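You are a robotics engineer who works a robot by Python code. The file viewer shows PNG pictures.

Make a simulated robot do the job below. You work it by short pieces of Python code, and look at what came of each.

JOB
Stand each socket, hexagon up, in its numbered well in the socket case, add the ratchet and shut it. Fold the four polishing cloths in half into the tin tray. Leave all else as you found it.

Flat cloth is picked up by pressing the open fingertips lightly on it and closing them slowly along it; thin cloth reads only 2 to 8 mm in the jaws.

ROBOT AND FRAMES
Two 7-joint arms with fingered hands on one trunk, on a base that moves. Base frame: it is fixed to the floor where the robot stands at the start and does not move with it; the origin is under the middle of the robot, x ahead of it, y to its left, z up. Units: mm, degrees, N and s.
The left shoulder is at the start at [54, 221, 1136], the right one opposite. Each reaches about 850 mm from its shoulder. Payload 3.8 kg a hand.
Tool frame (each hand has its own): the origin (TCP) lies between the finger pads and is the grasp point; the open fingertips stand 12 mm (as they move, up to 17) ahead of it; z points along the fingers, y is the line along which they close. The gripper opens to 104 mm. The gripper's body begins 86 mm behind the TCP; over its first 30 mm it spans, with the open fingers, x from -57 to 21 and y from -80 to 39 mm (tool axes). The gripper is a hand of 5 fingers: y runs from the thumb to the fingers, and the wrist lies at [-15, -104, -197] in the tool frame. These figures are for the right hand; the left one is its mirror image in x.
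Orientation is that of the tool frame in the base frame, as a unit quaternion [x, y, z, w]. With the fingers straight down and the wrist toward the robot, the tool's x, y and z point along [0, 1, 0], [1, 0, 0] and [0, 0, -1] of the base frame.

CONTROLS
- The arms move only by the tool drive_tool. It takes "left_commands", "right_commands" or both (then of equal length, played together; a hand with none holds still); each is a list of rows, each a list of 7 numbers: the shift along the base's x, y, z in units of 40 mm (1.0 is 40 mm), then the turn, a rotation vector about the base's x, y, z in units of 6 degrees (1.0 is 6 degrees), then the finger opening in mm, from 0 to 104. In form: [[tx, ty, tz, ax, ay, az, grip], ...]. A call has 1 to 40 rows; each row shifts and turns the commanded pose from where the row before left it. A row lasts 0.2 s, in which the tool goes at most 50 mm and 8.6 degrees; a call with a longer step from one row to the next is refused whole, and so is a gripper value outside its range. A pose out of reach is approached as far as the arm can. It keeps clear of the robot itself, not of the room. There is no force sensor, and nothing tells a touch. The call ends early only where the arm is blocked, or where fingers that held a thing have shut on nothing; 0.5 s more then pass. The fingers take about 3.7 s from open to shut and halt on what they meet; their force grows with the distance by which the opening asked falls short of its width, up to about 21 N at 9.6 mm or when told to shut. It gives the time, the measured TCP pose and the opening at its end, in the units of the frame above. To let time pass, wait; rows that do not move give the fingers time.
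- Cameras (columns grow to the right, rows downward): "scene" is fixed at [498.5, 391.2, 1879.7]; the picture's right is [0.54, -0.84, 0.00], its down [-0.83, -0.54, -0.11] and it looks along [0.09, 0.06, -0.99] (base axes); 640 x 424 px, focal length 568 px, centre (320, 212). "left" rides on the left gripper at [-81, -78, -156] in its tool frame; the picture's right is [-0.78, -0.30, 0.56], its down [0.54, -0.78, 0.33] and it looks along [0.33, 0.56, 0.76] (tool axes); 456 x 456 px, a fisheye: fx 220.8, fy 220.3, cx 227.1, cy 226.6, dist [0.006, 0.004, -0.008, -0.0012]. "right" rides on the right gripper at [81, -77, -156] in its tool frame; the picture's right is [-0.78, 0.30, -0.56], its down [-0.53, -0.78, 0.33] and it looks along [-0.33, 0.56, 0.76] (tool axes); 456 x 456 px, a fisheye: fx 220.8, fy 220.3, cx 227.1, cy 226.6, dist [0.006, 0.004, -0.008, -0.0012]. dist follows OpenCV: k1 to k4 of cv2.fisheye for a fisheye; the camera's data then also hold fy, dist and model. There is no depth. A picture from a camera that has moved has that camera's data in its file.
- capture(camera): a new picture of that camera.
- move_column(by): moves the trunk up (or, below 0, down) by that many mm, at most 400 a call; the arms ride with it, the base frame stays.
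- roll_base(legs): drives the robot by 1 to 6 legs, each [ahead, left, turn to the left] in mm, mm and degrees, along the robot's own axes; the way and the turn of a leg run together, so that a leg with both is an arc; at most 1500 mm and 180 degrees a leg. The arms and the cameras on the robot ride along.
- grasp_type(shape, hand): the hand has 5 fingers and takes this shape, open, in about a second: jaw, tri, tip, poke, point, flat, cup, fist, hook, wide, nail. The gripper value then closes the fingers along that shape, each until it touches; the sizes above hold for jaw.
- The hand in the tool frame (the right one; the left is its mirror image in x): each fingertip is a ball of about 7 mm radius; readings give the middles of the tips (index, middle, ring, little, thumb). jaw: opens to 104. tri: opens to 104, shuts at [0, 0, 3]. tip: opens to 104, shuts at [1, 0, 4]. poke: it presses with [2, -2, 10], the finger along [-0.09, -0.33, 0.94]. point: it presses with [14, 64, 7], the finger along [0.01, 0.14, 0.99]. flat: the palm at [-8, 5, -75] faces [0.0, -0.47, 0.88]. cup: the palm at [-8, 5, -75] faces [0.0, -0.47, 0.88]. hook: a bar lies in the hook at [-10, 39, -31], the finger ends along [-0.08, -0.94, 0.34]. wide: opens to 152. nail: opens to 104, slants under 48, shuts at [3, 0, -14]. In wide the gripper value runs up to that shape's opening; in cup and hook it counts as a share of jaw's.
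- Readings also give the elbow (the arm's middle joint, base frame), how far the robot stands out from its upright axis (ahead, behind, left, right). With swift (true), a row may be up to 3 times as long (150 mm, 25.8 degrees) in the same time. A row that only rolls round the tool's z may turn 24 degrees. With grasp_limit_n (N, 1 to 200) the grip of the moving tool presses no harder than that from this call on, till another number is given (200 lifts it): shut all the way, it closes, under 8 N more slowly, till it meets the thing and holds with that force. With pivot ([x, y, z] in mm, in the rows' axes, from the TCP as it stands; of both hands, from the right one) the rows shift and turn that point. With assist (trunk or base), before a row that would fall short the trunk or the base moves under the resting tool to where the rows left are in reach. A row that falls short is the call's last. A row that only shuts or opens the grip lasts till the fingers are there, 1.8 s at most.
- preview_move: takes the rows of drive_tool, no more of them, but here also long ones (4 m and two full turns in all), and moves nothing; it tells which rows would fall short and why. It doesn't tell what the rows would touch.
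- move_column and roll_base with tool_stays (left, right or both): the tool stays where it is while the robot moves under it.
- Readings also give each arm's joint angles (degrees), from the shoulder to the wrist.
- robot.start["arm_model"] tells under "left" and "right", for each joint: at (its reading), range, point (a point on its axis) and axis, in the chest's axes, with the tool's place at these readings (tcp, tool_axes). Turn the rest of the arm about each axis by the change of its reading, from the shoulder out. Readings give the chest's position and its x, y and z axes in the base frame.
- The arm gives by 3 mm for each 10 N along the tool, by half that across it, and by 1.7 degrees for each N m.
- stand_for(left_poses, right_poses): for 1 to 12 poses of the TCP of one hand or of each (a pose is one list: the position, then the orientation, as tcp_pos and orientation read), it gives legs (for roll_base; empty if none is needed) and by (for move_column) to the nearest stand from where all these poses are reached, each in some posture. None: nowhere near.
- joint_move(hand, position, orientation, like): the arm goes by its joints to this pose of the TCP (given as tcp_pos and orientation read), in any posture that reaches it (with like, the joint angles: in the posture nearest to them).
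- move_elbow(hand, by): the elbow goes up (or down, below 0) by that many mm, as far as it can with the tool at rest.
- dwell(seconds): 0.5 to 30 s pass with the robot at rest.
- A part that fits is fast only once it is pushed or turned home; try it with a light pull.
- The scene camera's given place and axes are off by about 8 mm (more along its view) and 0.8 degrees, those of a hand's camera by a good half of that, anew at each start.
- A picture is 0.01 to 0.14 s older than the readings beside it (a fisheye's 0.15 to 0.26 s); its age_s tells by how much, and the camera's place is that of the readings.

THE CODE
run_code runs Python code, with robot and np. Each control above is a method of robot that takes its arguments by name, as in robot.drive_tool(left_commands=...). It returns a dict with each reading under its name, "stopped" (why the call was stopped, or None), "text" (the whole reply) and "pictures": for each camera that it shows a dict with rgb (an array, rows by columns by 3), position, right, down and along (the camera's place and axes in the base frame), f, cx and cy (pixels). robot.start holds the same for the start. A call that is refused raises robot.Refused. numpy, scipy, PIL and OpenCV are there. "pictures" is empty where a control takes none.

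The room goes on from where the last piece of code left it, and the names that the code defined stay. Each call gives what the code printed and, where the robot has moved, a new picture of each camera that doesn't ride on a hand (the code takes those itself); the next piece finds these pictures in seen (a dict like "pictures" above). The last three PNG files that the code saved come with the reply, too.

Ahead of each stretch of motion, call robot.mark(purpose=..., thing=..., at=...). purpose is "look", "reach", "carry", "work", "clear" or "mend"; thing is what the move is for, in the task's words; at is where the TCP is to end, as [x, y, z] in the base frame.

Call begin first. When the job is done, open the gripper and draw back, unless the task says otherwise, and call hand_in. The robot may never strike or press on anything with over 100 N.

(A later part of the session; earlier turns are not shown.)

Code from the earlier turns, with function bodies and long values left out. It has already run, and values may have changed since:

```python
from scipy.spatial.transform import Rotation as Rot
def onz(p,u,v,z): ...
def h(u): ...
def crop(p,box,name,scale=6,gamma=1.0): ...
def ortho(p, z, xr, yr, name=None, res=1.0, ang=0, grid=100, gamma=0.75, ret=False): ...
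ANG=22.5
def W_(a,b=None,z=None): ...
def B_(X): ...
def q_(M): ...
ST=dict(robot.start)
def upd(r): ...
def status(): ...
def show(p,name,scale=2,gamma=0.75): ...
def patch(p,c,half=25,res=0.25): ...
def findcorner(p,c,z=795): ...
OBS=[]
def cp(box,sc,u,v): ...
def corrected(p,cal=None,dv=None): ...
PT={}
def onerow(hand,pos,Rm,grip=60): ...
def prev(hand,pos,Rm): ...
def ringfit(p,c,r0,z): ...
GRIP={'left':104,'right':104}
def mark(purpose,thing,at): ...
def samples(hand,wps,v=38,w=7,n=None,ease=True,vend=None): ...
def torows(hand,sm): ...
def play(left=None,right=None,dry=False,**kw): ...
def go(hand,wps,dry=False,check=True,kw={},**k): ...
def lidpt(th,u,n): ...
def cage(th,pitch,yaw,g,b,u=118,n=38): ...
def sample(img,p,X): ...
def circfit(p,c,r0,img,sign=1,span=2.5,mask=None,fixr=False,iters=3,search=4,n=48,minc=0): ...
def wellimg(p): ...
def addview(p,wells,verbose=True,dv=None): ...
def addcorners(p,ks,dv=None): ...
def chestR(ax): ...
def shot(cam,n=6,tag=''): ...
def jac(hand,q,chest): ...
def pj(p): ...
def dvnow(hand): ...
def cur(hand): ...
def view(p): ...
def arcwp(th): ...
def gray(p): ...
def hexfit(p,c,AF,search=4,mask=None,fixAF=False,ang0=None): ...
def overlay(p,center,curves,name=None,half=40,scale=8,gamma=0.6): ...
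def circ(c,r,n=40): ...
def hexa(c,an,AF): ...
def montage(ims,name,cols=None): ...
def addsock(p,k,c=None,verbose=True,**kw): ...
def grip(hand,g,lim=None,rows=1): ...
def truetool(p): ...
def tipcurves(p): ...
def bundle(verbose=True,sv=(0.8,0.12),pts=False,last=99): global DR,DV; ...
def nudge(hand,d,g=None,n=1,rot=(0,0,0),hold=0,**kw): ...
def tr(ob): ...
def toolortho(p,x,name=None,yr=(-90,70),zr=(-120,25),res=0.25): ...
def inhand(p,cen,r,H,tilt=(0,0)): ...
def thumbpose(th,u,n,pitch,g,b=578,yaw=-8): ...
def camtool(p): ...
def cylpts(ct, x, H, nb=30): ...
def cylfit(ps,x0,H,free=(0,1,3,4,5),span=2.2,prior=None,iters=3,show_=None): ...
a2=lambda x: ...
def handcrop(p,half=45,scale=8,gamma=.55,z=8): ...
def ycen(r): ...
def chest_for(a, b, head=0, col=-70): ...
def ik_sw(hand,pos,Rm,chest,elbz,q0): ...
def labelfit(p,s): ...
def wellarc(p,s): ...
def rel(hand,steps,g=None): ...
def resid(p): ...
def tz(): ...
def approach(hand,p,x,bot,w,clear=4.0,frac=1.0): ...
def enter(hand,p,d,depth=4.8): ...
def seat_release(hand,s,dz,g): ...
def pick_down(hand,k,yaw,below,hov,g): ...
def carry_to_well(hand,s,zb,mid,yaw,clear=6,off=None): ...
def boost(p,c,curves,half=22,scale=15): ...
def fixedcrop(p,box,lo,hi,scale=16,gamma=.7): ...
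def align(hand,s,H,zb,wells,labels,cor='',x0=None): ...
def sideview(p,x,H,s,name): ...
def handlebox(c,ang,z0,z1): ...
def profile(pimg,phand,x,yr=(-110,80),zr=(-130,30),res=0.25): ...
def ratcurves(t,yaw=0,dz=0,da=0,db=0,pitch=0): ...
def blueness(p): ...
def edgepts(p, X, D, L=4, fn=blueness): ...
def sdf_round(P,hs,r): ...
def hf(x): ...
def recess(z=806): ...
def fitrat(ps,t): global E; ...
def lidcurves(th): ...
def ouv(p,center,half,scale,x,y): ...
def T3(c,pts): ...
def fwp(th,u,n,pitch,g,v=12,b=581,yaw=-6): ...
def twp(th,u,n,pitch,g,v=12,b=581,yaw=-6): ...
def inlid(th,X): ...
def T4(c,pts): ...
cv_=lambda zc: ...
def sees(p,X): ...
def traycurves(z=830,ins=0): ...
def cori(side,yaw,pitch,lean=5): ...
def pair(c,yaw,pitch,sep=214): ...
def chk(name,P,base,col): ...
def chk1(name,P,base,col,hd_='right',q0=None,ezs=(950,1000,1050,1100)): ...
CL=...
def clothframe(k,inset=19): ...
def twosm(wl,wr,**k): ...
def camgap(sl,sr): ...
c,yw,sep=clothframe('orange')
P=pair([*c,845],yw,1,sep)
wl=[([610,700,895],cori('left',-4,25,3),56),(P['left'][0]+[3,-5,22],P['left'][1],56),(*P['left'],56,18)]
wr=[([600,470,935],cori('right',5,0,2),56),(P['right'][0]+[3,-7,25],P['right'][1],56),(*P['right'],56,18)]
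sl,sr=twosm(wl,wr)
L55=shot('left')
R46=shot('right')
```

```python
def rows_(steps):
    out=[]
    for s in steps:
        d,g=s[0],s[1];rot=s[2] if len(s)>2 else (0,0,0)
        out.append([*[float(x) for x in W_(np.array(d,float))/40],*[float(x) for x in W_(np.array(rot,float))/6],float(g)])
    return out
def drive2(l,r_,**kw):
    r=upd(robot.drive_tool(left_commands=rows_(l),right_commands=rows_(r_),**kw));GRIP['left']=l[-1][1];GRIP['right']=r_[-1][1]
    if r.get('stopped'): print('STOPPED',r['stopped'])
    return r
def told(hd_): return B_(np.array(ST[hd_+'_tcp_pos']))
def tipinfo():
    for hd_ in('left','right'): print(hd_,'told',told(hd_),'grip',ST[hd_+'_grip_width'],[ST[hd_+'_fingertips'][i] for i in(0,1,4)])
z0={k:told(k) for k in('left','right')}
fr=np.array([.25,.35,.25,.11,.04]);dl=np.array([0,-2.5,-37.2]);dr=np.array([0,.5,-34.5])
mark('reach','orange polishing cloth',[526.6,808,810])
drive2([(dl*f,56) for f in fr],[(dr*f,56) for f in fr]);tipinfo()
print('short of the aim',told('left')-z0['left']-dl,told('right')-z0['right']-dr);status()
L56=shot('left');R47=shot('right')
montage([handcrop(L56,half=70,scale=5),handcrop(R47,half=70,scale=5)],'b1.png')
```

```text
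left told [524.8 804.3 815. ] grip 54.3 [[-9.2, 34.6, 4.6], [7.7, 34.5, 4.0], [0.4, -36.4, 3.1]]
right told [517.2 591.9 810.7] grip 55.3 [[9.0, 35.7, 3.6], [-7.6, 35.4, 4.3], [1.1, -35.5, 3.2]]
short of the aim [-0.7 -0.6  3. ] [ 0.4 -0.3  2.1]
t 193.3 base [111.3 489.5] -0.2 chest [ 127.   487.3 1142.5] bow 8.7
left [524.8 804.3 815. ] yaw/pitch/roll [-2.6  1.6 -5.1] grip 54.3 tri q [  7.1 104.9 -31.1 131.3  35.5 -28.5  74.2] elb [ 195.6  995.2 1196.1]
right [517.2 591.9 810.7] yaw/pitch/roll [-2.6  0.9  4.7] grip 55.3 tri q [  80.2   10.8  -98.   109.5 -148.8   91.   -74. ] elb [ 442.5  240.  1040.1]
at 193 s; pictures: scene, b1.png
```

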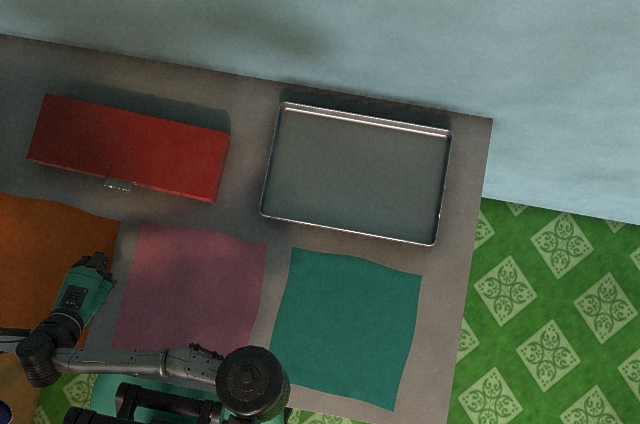

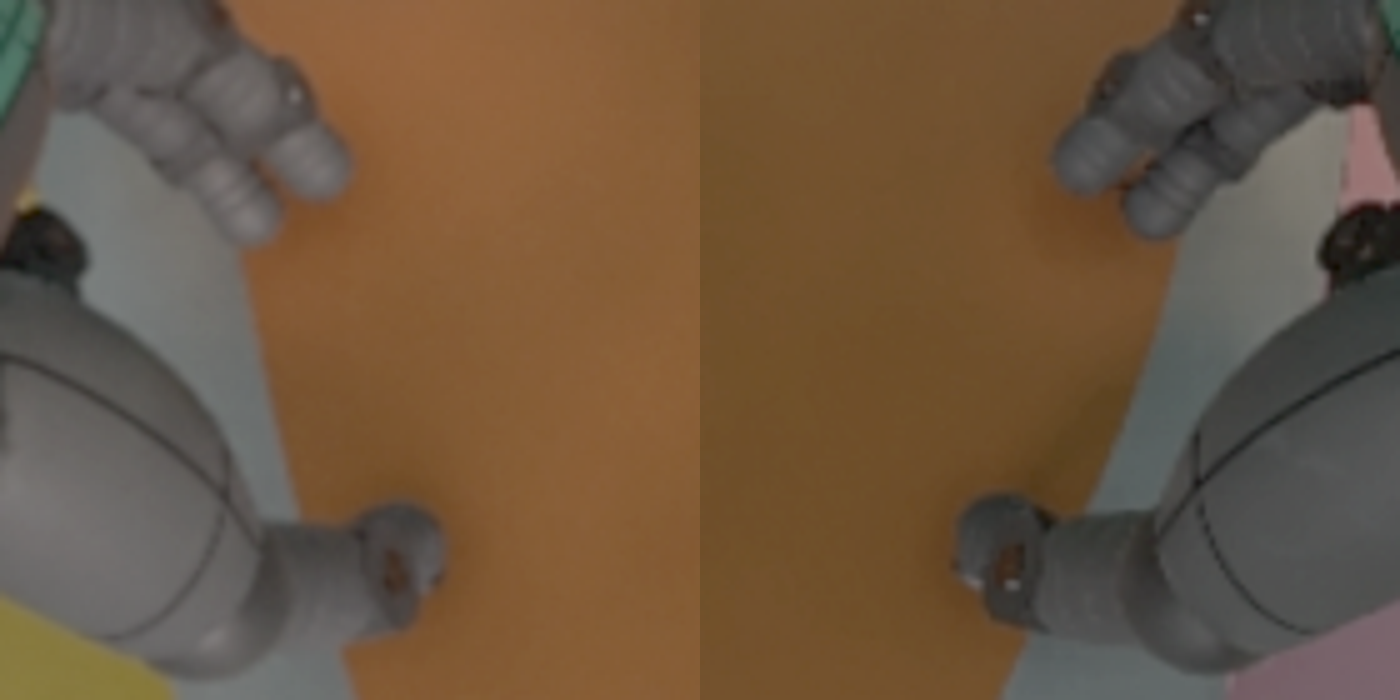

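```python
mark('work','orange polishing cloth',cur('left')[0])
gs=[52,48,44,40,36,32,28,24,20,16,12,0,0]
drive2([((0,0,0),g) for g in gs],[((0,0,0),g) for g in gs],grasp_limit_n=20);tipinfo();print(ST['time'])
L57=shot('left');R48=shot('right')
montage([handcrop(L57,half=70,scale=5),handcrop(R48,half=70,scale=5)],'c1.png')
show(L57,'c2.png');show(R48,'c3.png')
```

```text
left told [525.3 803.9 813. ] grip 8.7 [[-7.9, 9.9, 3.2], [9.7, 6.7, 1.3], [-1.8, -2.1, 0.0]]
right told [517.  592.1 810.7] grip 9.3 [[8.4, 9.7, 3.0], [-9.2, 11.7, 3.3], [1.1, -4.0, -0.2]]
197.5
at 198 s; pictures: scene, c1.png, c2.png, c3.png
```

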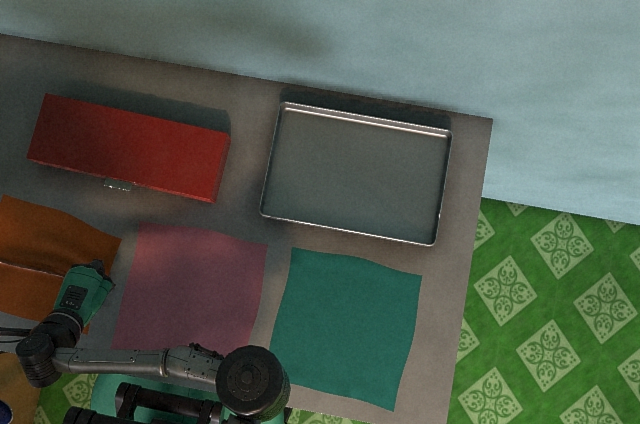

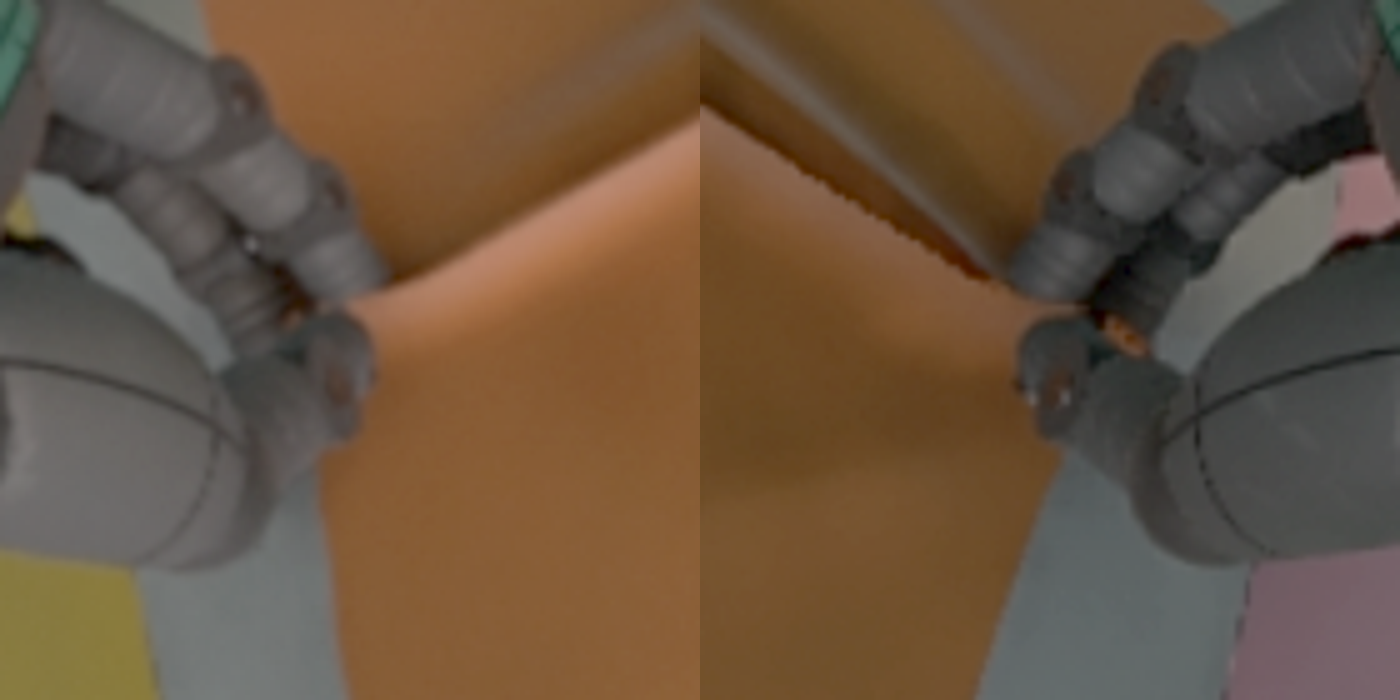

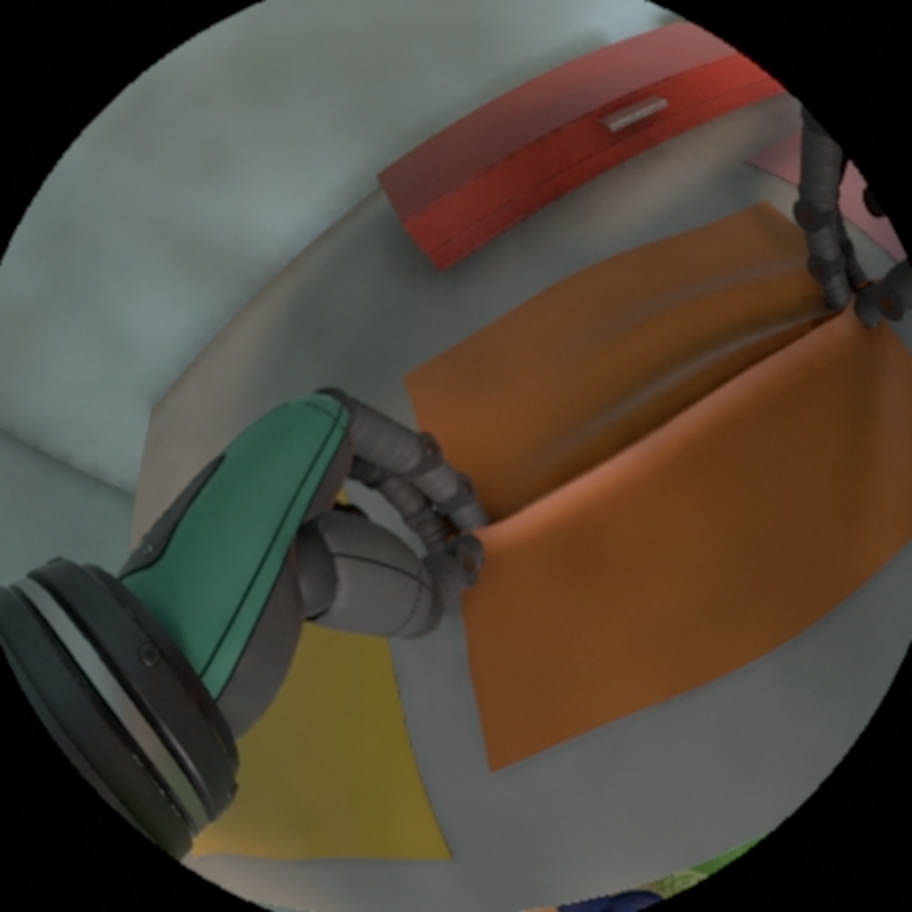

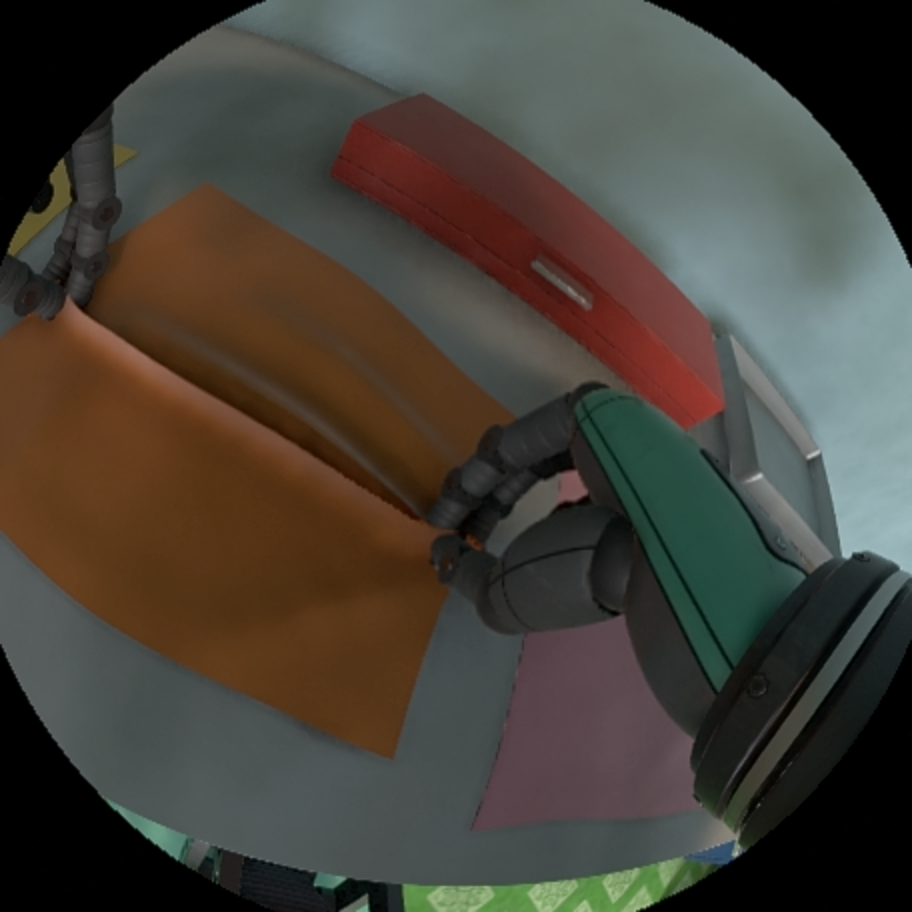

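```python
def bz(p,x,y,z=800.6): return np.round(B_(onz(view(p),h(x),h(y),z)),1)
print('fl',bz(L57,405,378),bz(R48,208,183),PT['o_fl']);print('fr',bz(L57,766,202),PT['o_fr'])
print('nl',bz(L57,492,771),PT['o_nl']);print('nr',bz(R48,393,759),PT['o_nr'])
print('check y_nr',bz(L57,453,860),PT['y_nr'],'p_nl',bz(R48,472,829),PT['p_nl'])
for p in(L57,R48):
    t,Rm=truetool(p);print(p['cam'],t,[np.round(t+Rm@p['tips'][i],1) for i in(0,1,4)])
montage([handcrop(L57,half=30,scale=12),handcrop(R48,half=30,scale=12),overlay(view(R48),cur('left')[0],[],half=30,scale=12),overlay(view(L57),cur('right')[0],[],half=30,scale=12)],'d1.png',cols=2)
```

```text
fl [649.7 808.7 800.6] [651.4 808.2 800.6] [653.5 822.  800.6]
fr [609.5 563.3 800.6] [642.4 572.7 800.6]
nl [434.  834.9 800.6] [401.3 835.8 800.6]
nr [423.5 585.3 800.6] [390.2 587.3 800.6]
check y_nr [396.5 868.7 800.6] [396.7 867.6 800.6] p_nl [396.9 538.3 800.6] [396.5 539.6 800.6]
left [526.3 806.8 811.4] [array([536. , 798.3, 809.1]), array([533.5, 816.1, 809.4]), array([524.2, 805.1, 811.5])]
right [517.  592.4 812.5] [array([527.1, 600.6, 810.4]), array([528.3, 583. , 808.6]), array([513. , 593.7, 812.8])]
at 198 s; pictures: d1.png
```

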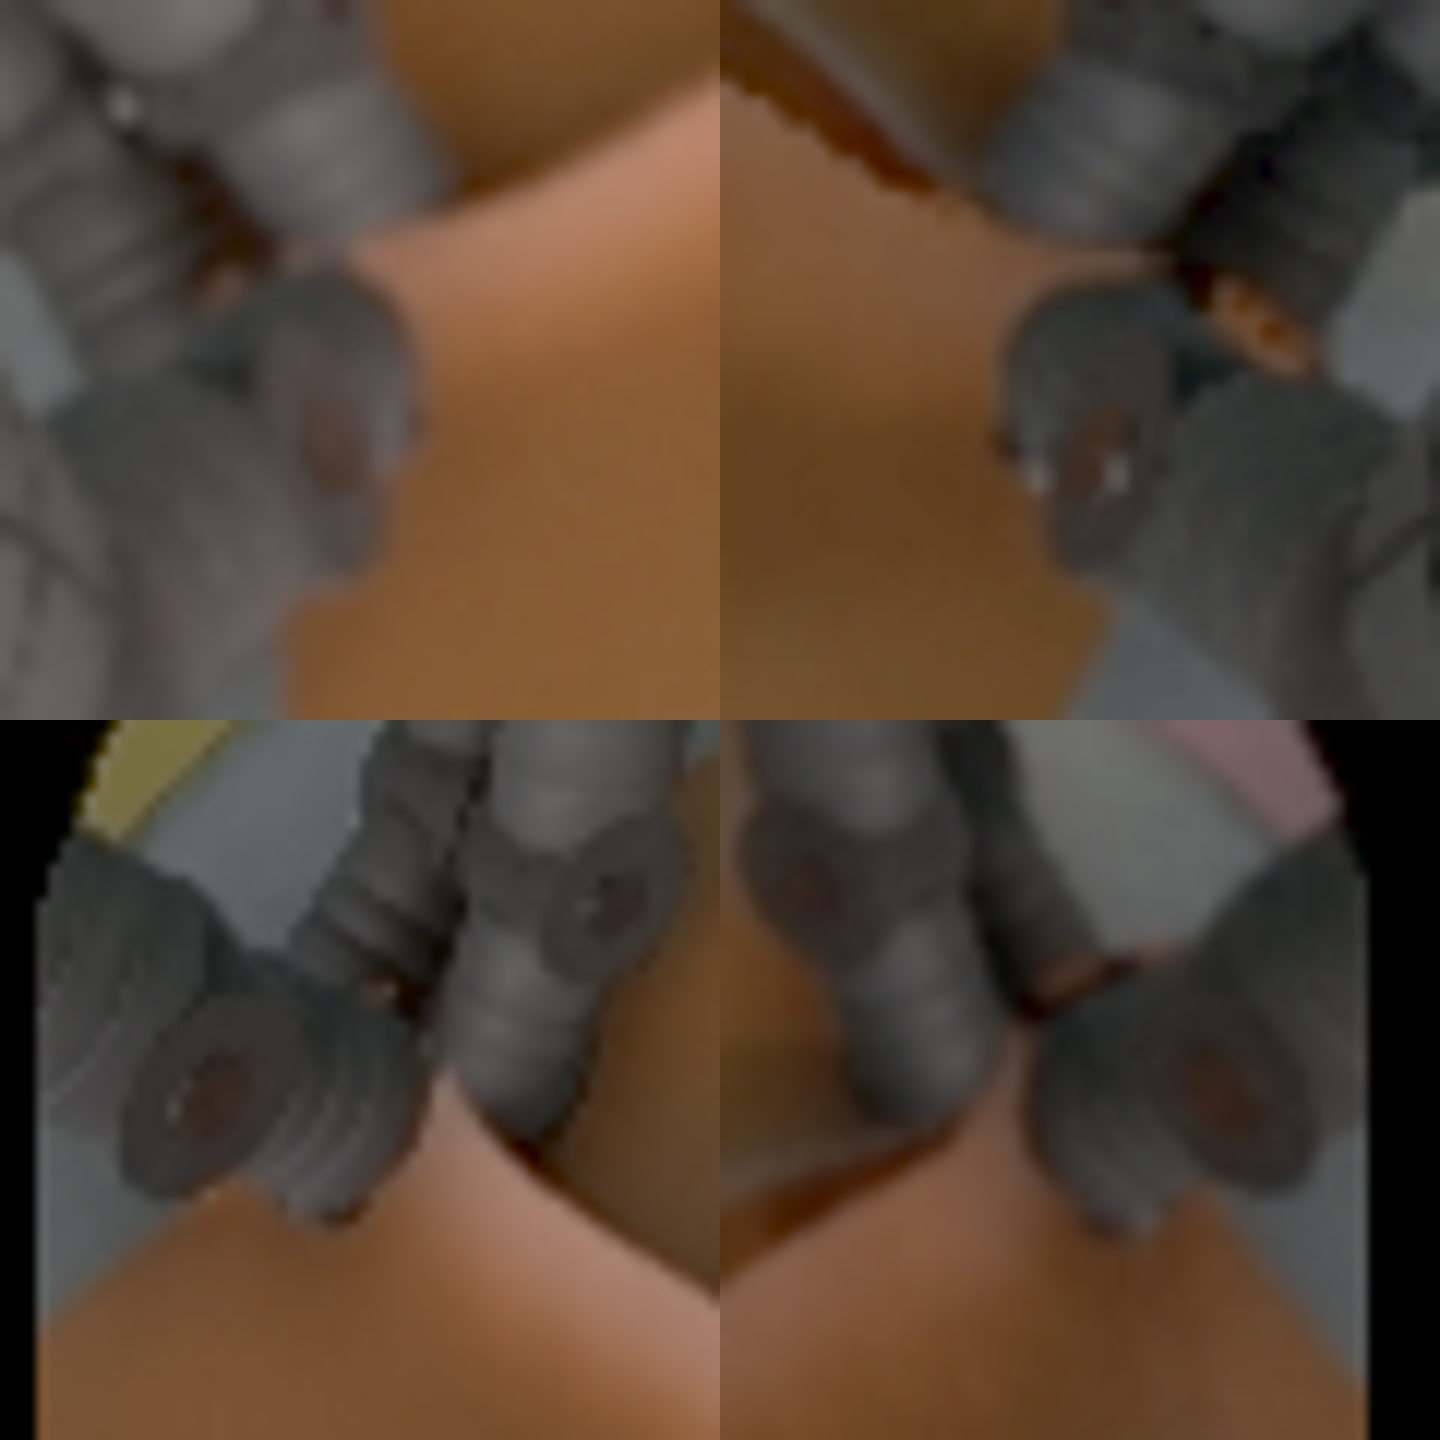

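```python
mark('mend','orange polishing cloth',[542,797,818])
r=upd(robot.drive_tool(left_commands=rows_([((0,0,8),0),((4,0,2),28),((6,-3,0),28),((5,-6,0),28),((1,-1,0),28)])));GRIP['left']=28;print(r.get('stopped'))
tipinfo()
L58=shot('left');R49=shot('right')
t,Rm=truetool(L58);print(t,[np.round(t+Rm@L58['tips'][i],1) for i in(0,1,4)])
show(L58,'e1.png');show(R49,'e2.png')
```

```text
None
left told [541.2 794.8 821.7] grip 30.2 [[-7.7, 21.0, 4.8], [9.0, 22.0, 4.0], [0.0, -21.7, 3.7]]
right told [517.  592.3 810.8] grip 8.9 [[8.4, 9.7, 3.0], [-9.1, 10.8, 3.3], [0.6, -5.0, 1.1]]
[542.3 797.9 820. ] [array([563.1, 789. , 816.5]), array([564.7, 805.7, 815.9]), array([520.7, 798.4, 815.7])]
at 199 s; pictures: scene, e1.png, e2.png
```

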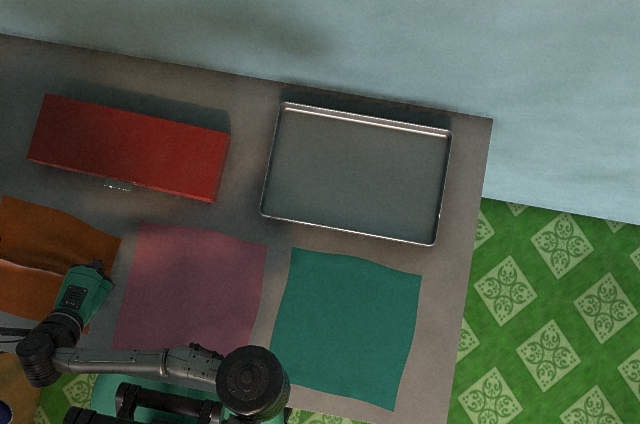

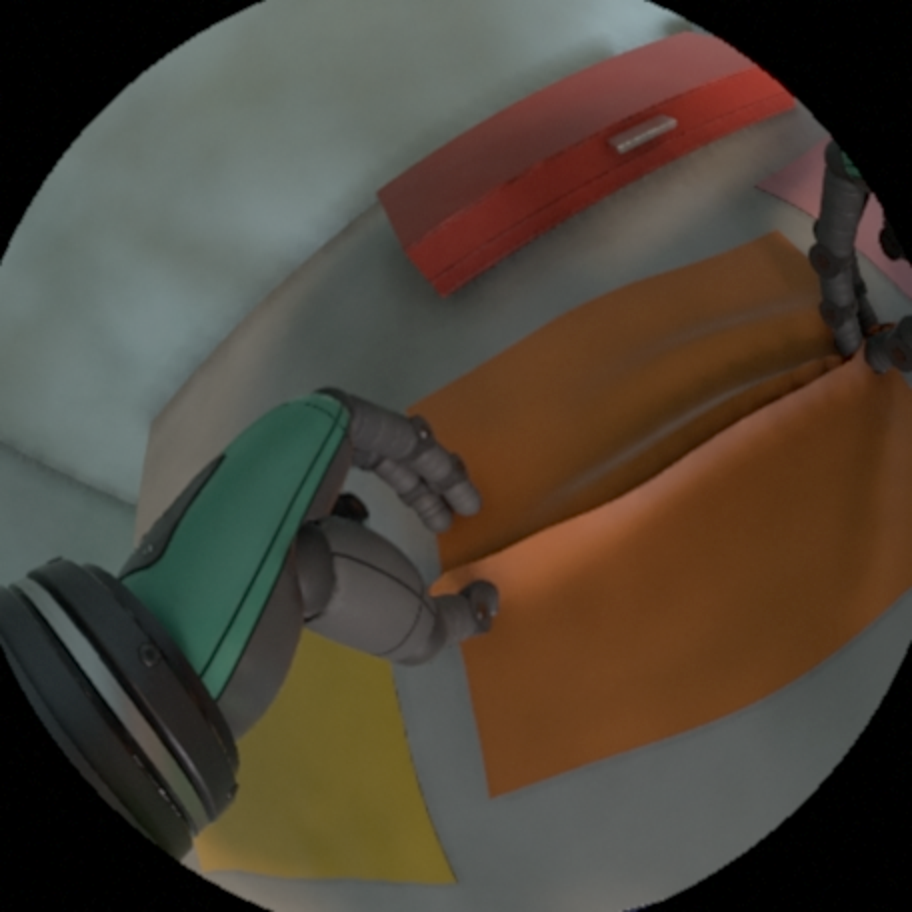

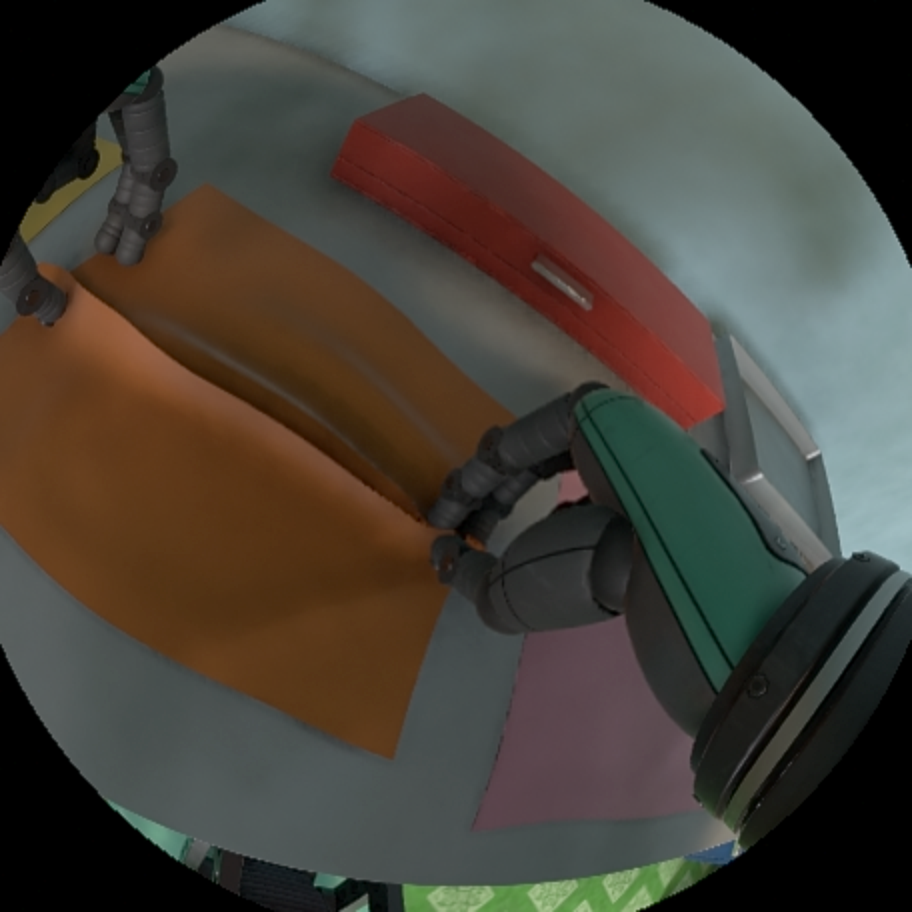

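```python
montage([ortho(view(p),800.6,(400,680),(560,860),None,res=.4,ang=ANG,grid=20,gamma=.6) for p in(L58,R49)],'f1.png')
ortho(view(L56),800.6,(400,680),(700,900),'f2.png',res=.4,ang=ANG,grid=20,gamma=.6)
t,Rm=truetool(L56);print(t,[np.round(t+Rm@L56['tips'][i],1) for i in(0,1,4)])
t,Rm=truetool(R47);print(t,[np.round(t+Rm@R47['tips'][i],1) for i in(0,1,4)])
```

```text
[525.9 807.2 813.4] [array([560.2, 796.3, 810.6]), array([560.8, 813.2, 809.8]), array([489.6, 808.8, 809.1])]
[517.2 592.2 812.5] [array([553.3, 599.8, 810.2]), array([552.3, 583.4, 808.1]), array([481.9, 595.2, 808.9])]
at 199 s; pictures: f1.png, f2.png
```

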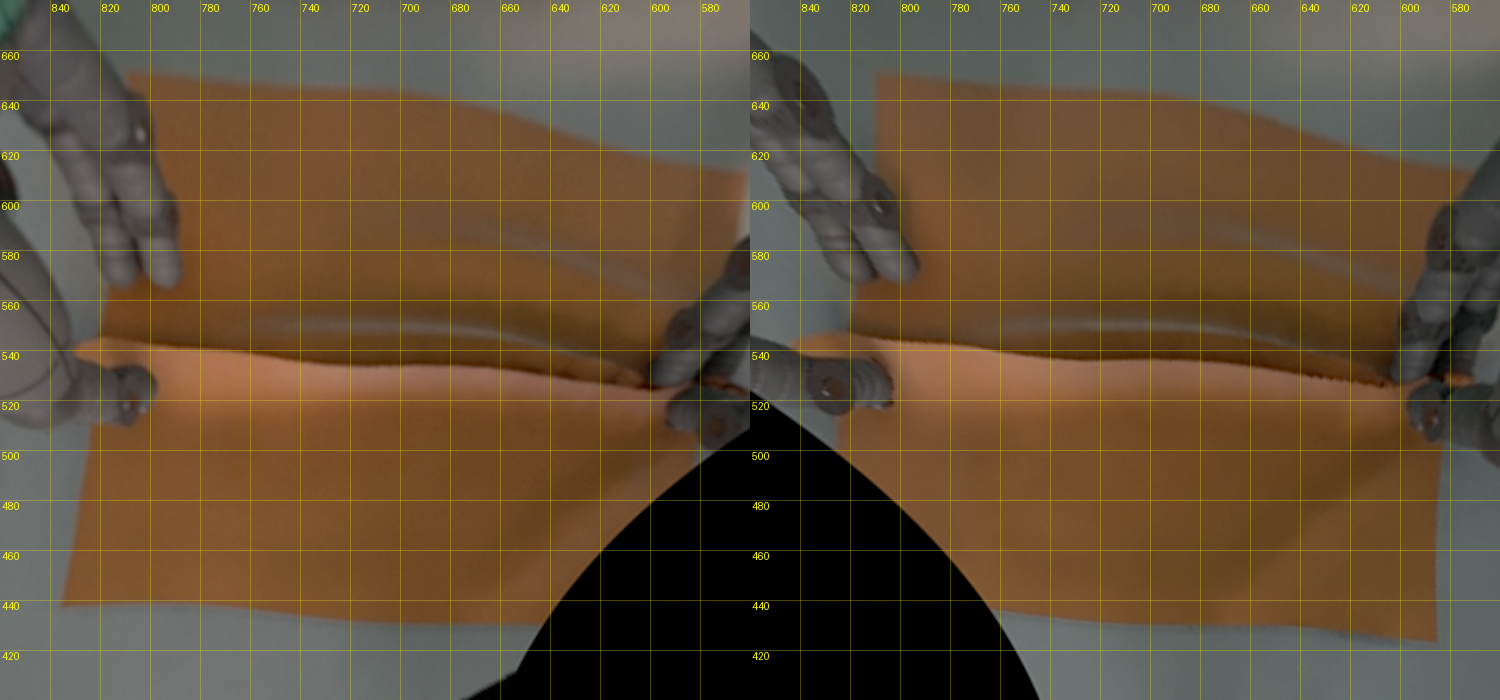

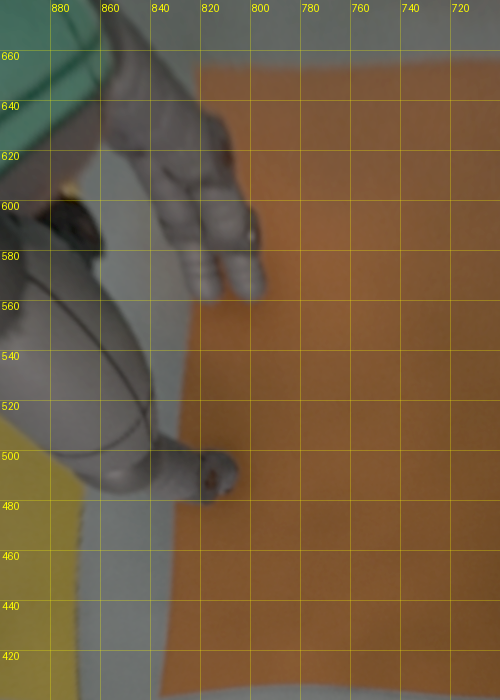

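```python
z0=told('left')
r=upd(robot.drive_tool(left_commands=rows_([((2,-2,-5),28,(0,1.6,0)),((0,0,-3.5),28),((0,0,-1.5),28),((0,0,0),28)])));tipinfo();print(told('left')-z0);status()
r=upd(robot.drive_tool(left_commands=rows_([((0,0,0),g) for g in(24,20,16,12,0,0)]),grasp_limit_n=20));GRIP['left']=0
tipinfo()
L59=shot('left');R50=shot('right')
t,Rm=truetool(L59);print(t,[np.round(t+Rm@L59['tips'][i],1) for i in(0,1,4)])
montage([ortho(view(p),800.6,(400,680),(560,860),None,res=.4,ang=ANG,grid=20,gamma=.6) for p in(L59,R50)],'g1.png')
```

```text
left told [543.7 792.7 814. ] grip 26.8 [[-7.7, 18.9, 2.8], [9.3, 18.1, 3.7], [-0.7, -16.9, 1.7]]
right told [517.  592.1 810.8] grip 8.9 [[8.4, 9.7, 3.0], [-9.1, 10.8, 3.3], [0.6, -5.0, 1.1]]
[ 2.6 -2.1 -7.7]
t 200.6 base [111.3 489.5] -0.2 chest [ 127.6  487.6 1142.2] bow 8.7
left [543.7 792.7 814. ] yaw/pitch/roll [-2.6  0.2 -4.9] grip 26.8 tri q [  0.4  96.1 -18.9 128.4  44.6 -36.4  61.5] elb [ 198.9 1000.1 1153.9]
right [517.  592.1 810.8] yaw/pitch/roll [-2.4  0.7  4.8] grip 8.9 tri q [  80.2   10.8  -97.9  109.6 -148.7   91.   -74.1] elb [ 442.5  240.  1040.1]
left told [544.3 792.9 814.6] grip 10.4 [[-8.4, 10.6, 2.9], [10.2, 10.1, 2.5], [-0.4, -4.6, -0.3]]
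right told [516.9 592.2 810.8] grip 8.9 [[8.4, 9.7, 3.0], [-9.1, 10.8, 3.3], [0.6, -5.0, 1.1]]
[545.3 796.  812.7] [array([555.5, 787. , 810.6]), array([555.8, 805.6, 809.5]), array([540.7, 795.8, 813. ])]
at 202 s; pictures: scene, g1.png
```

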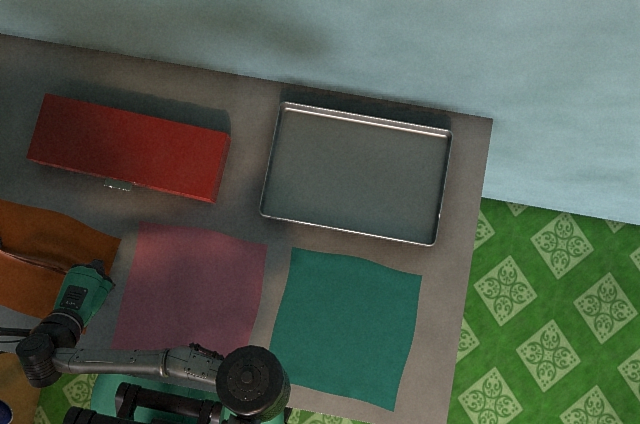

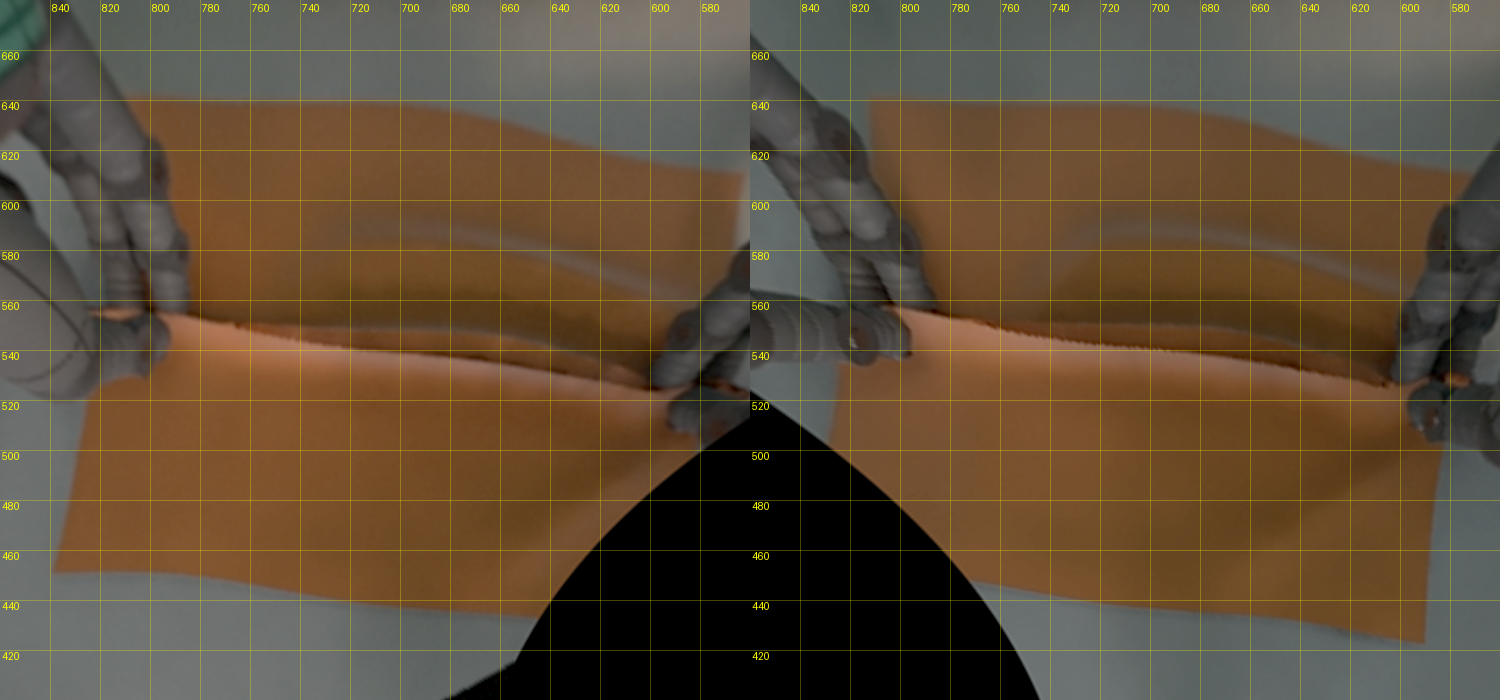

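```python
SEP=205
P=pair([545,692,955],0,1,SEP)
pl,Rl=cur('left');pr,Rr_=cur('right')
wl=[(pl+[0,0,25],None,0,12),((pl+P['left'][0])/2+[-3,0,5],None,0,22),(P['left'][0]+[0,0,2.5],P['left'][1],0,22)]
wr=[(pr+[0,0,25],None,0,12),((pr+P['right'][0])/2+[-3,0,5],None,0,22),(P['right'][0]+[0,0,2.5],P['right'][1],0,22)]
sl,sr=twosm(wl,wr);print(camgap(sl,sr),[round(float(np.linalg.norm(a_[0]-b_[0]))) for a_,b_ in zip(sl,sr)])
assert play(sl,sr,dry=True)
mark('work','orange polishing cloth',P['left'][0])
play(sl,sr);status();tipinfo()
L60=shot('left');R51=shot('right')
show(L60,'h1.png');show(R51,'h2.png')
```

```text
[70. 70. 70. 69. 68. 67. 68. 68. 68. 68.] [206, 206, 206, 205, 205, 205, 205, 205, 205, 205]
10 rows: ['every row is in reach']
["left joints allow a turn about the tool's z of: [10.0, -140.0]", "right joints allow a turn about the tool's z of: [320.0, -70.0]"]
t 204.9 base [111.3 489.5] -0.2 chest [ 128.2  488.1 1141.7] bow 8.8
left [543.4 791.7 956.5] yaw/pitch/roll [ 0.1  0.4 -5.6] grip 4.0 tri q [ 18.  124.1 -18.4 135.   81.2 -30.4  55. ] elb [ 171.   956.4 1294. ]
right [545.7 589.5 954.2] yaw/pitch/roll [-0.1  0.6  4.8] grip 8.2 tri q [  91.5   12.3  -82.2  111.5 -132.7   98.   -85.5] elb [ 457.   232.7 1103.1]
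left told [543.4 791.7 956.5] grip 4.0 [[-9.1, 9.7, 4.1], [8.0, 8.5, 3.9], [-2.1, -5.2, 1.2]]
right told [545.7 589.5 954.2] grip 8.2 [[8.4, 9.7, 3.0], [-9.2, 9.6, 2.7], [0.6, -5.0, 1.1]]
at 206 s; pictures: scene, h1.png, h2.png
```

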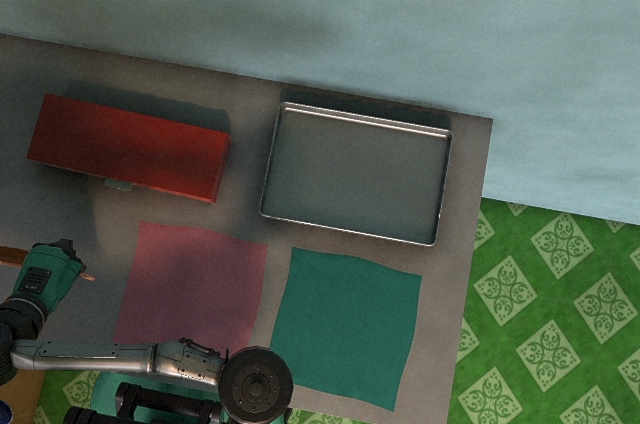

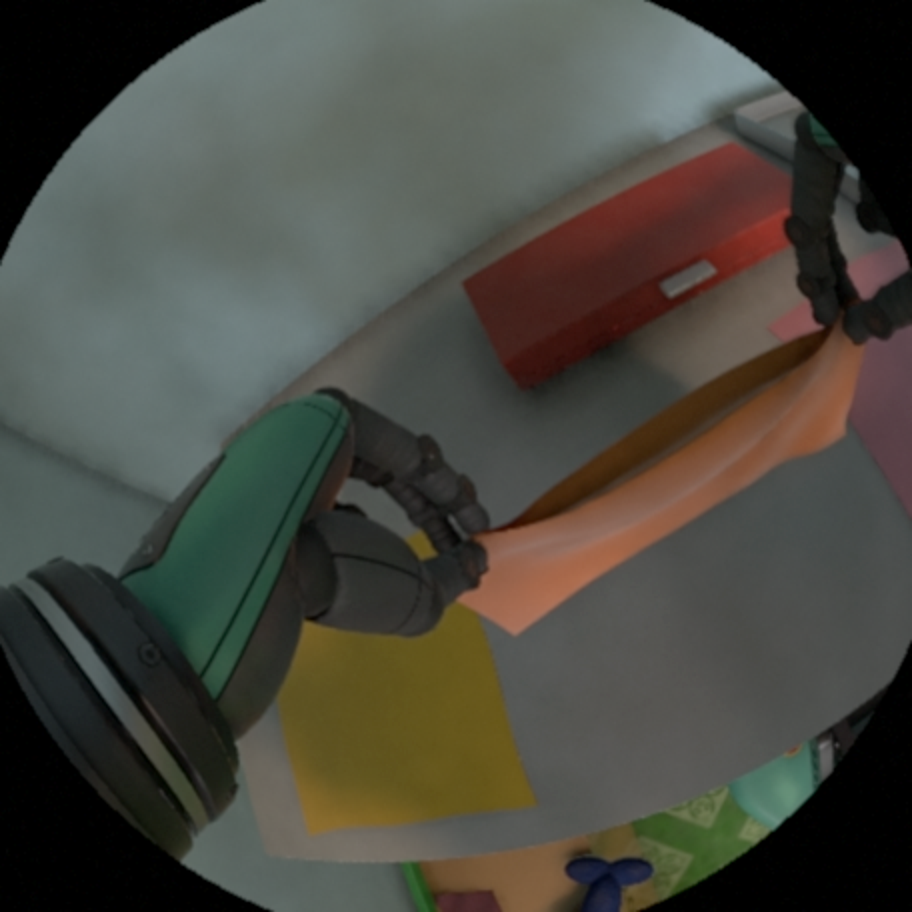

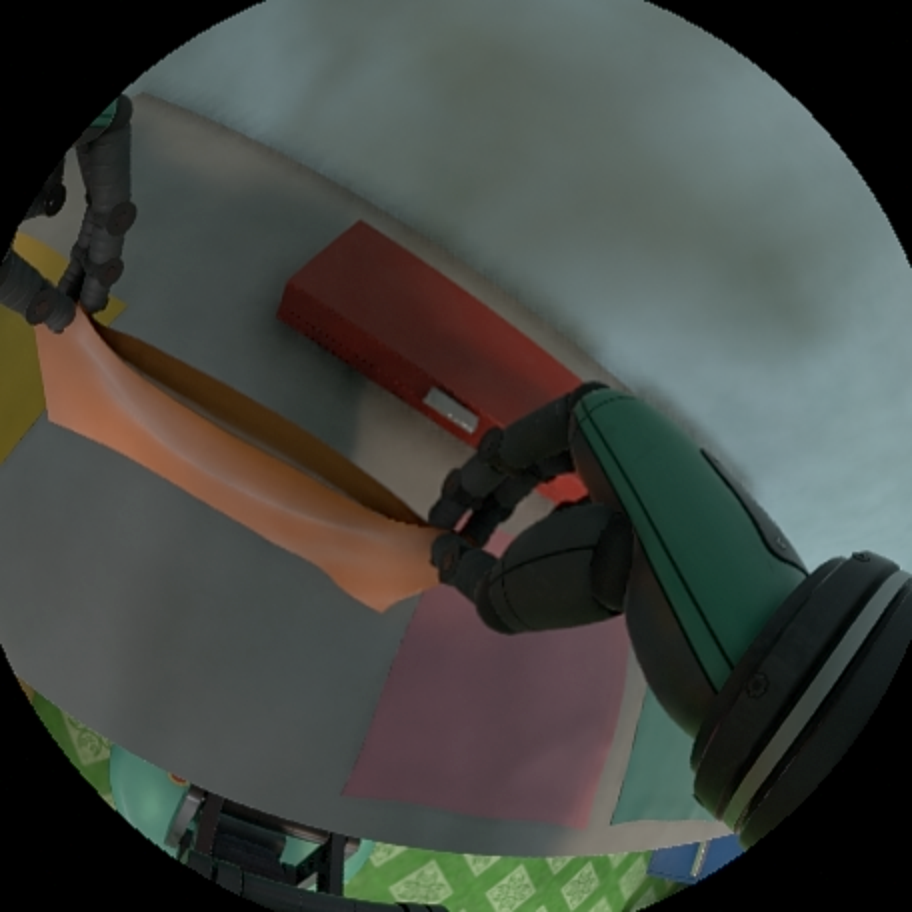

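```python
def st2(pl_,pr_,a_,b_): return tr([(view(pl_),h(a_[0]),h(a_[1])),(view(pr_),h(b_[0]),h(b_[1]))])
print('near-left corner',st2(L60,R51,(515,634),(49,417)));print('near-right corner',st2(L60,R51,(845,432),(381,611)))
crop(L60,(220,140,450,330),'i1.png',6,.6);crop(R51,(5,130,235,320),'i2.png',6,.6)
S15=shot('scene');crop(S15,(0,225,120,305),'i3.png',10,.6)
```

```text
near-left corner (array([520.7, 820.3, 856.7]), [0.7, 0.7])
near-right corner (array([525.9, 579. , 860.6]), [0.3, 0.3])
at 206 s; pictures: i1.png, i2.png, i3.png
```

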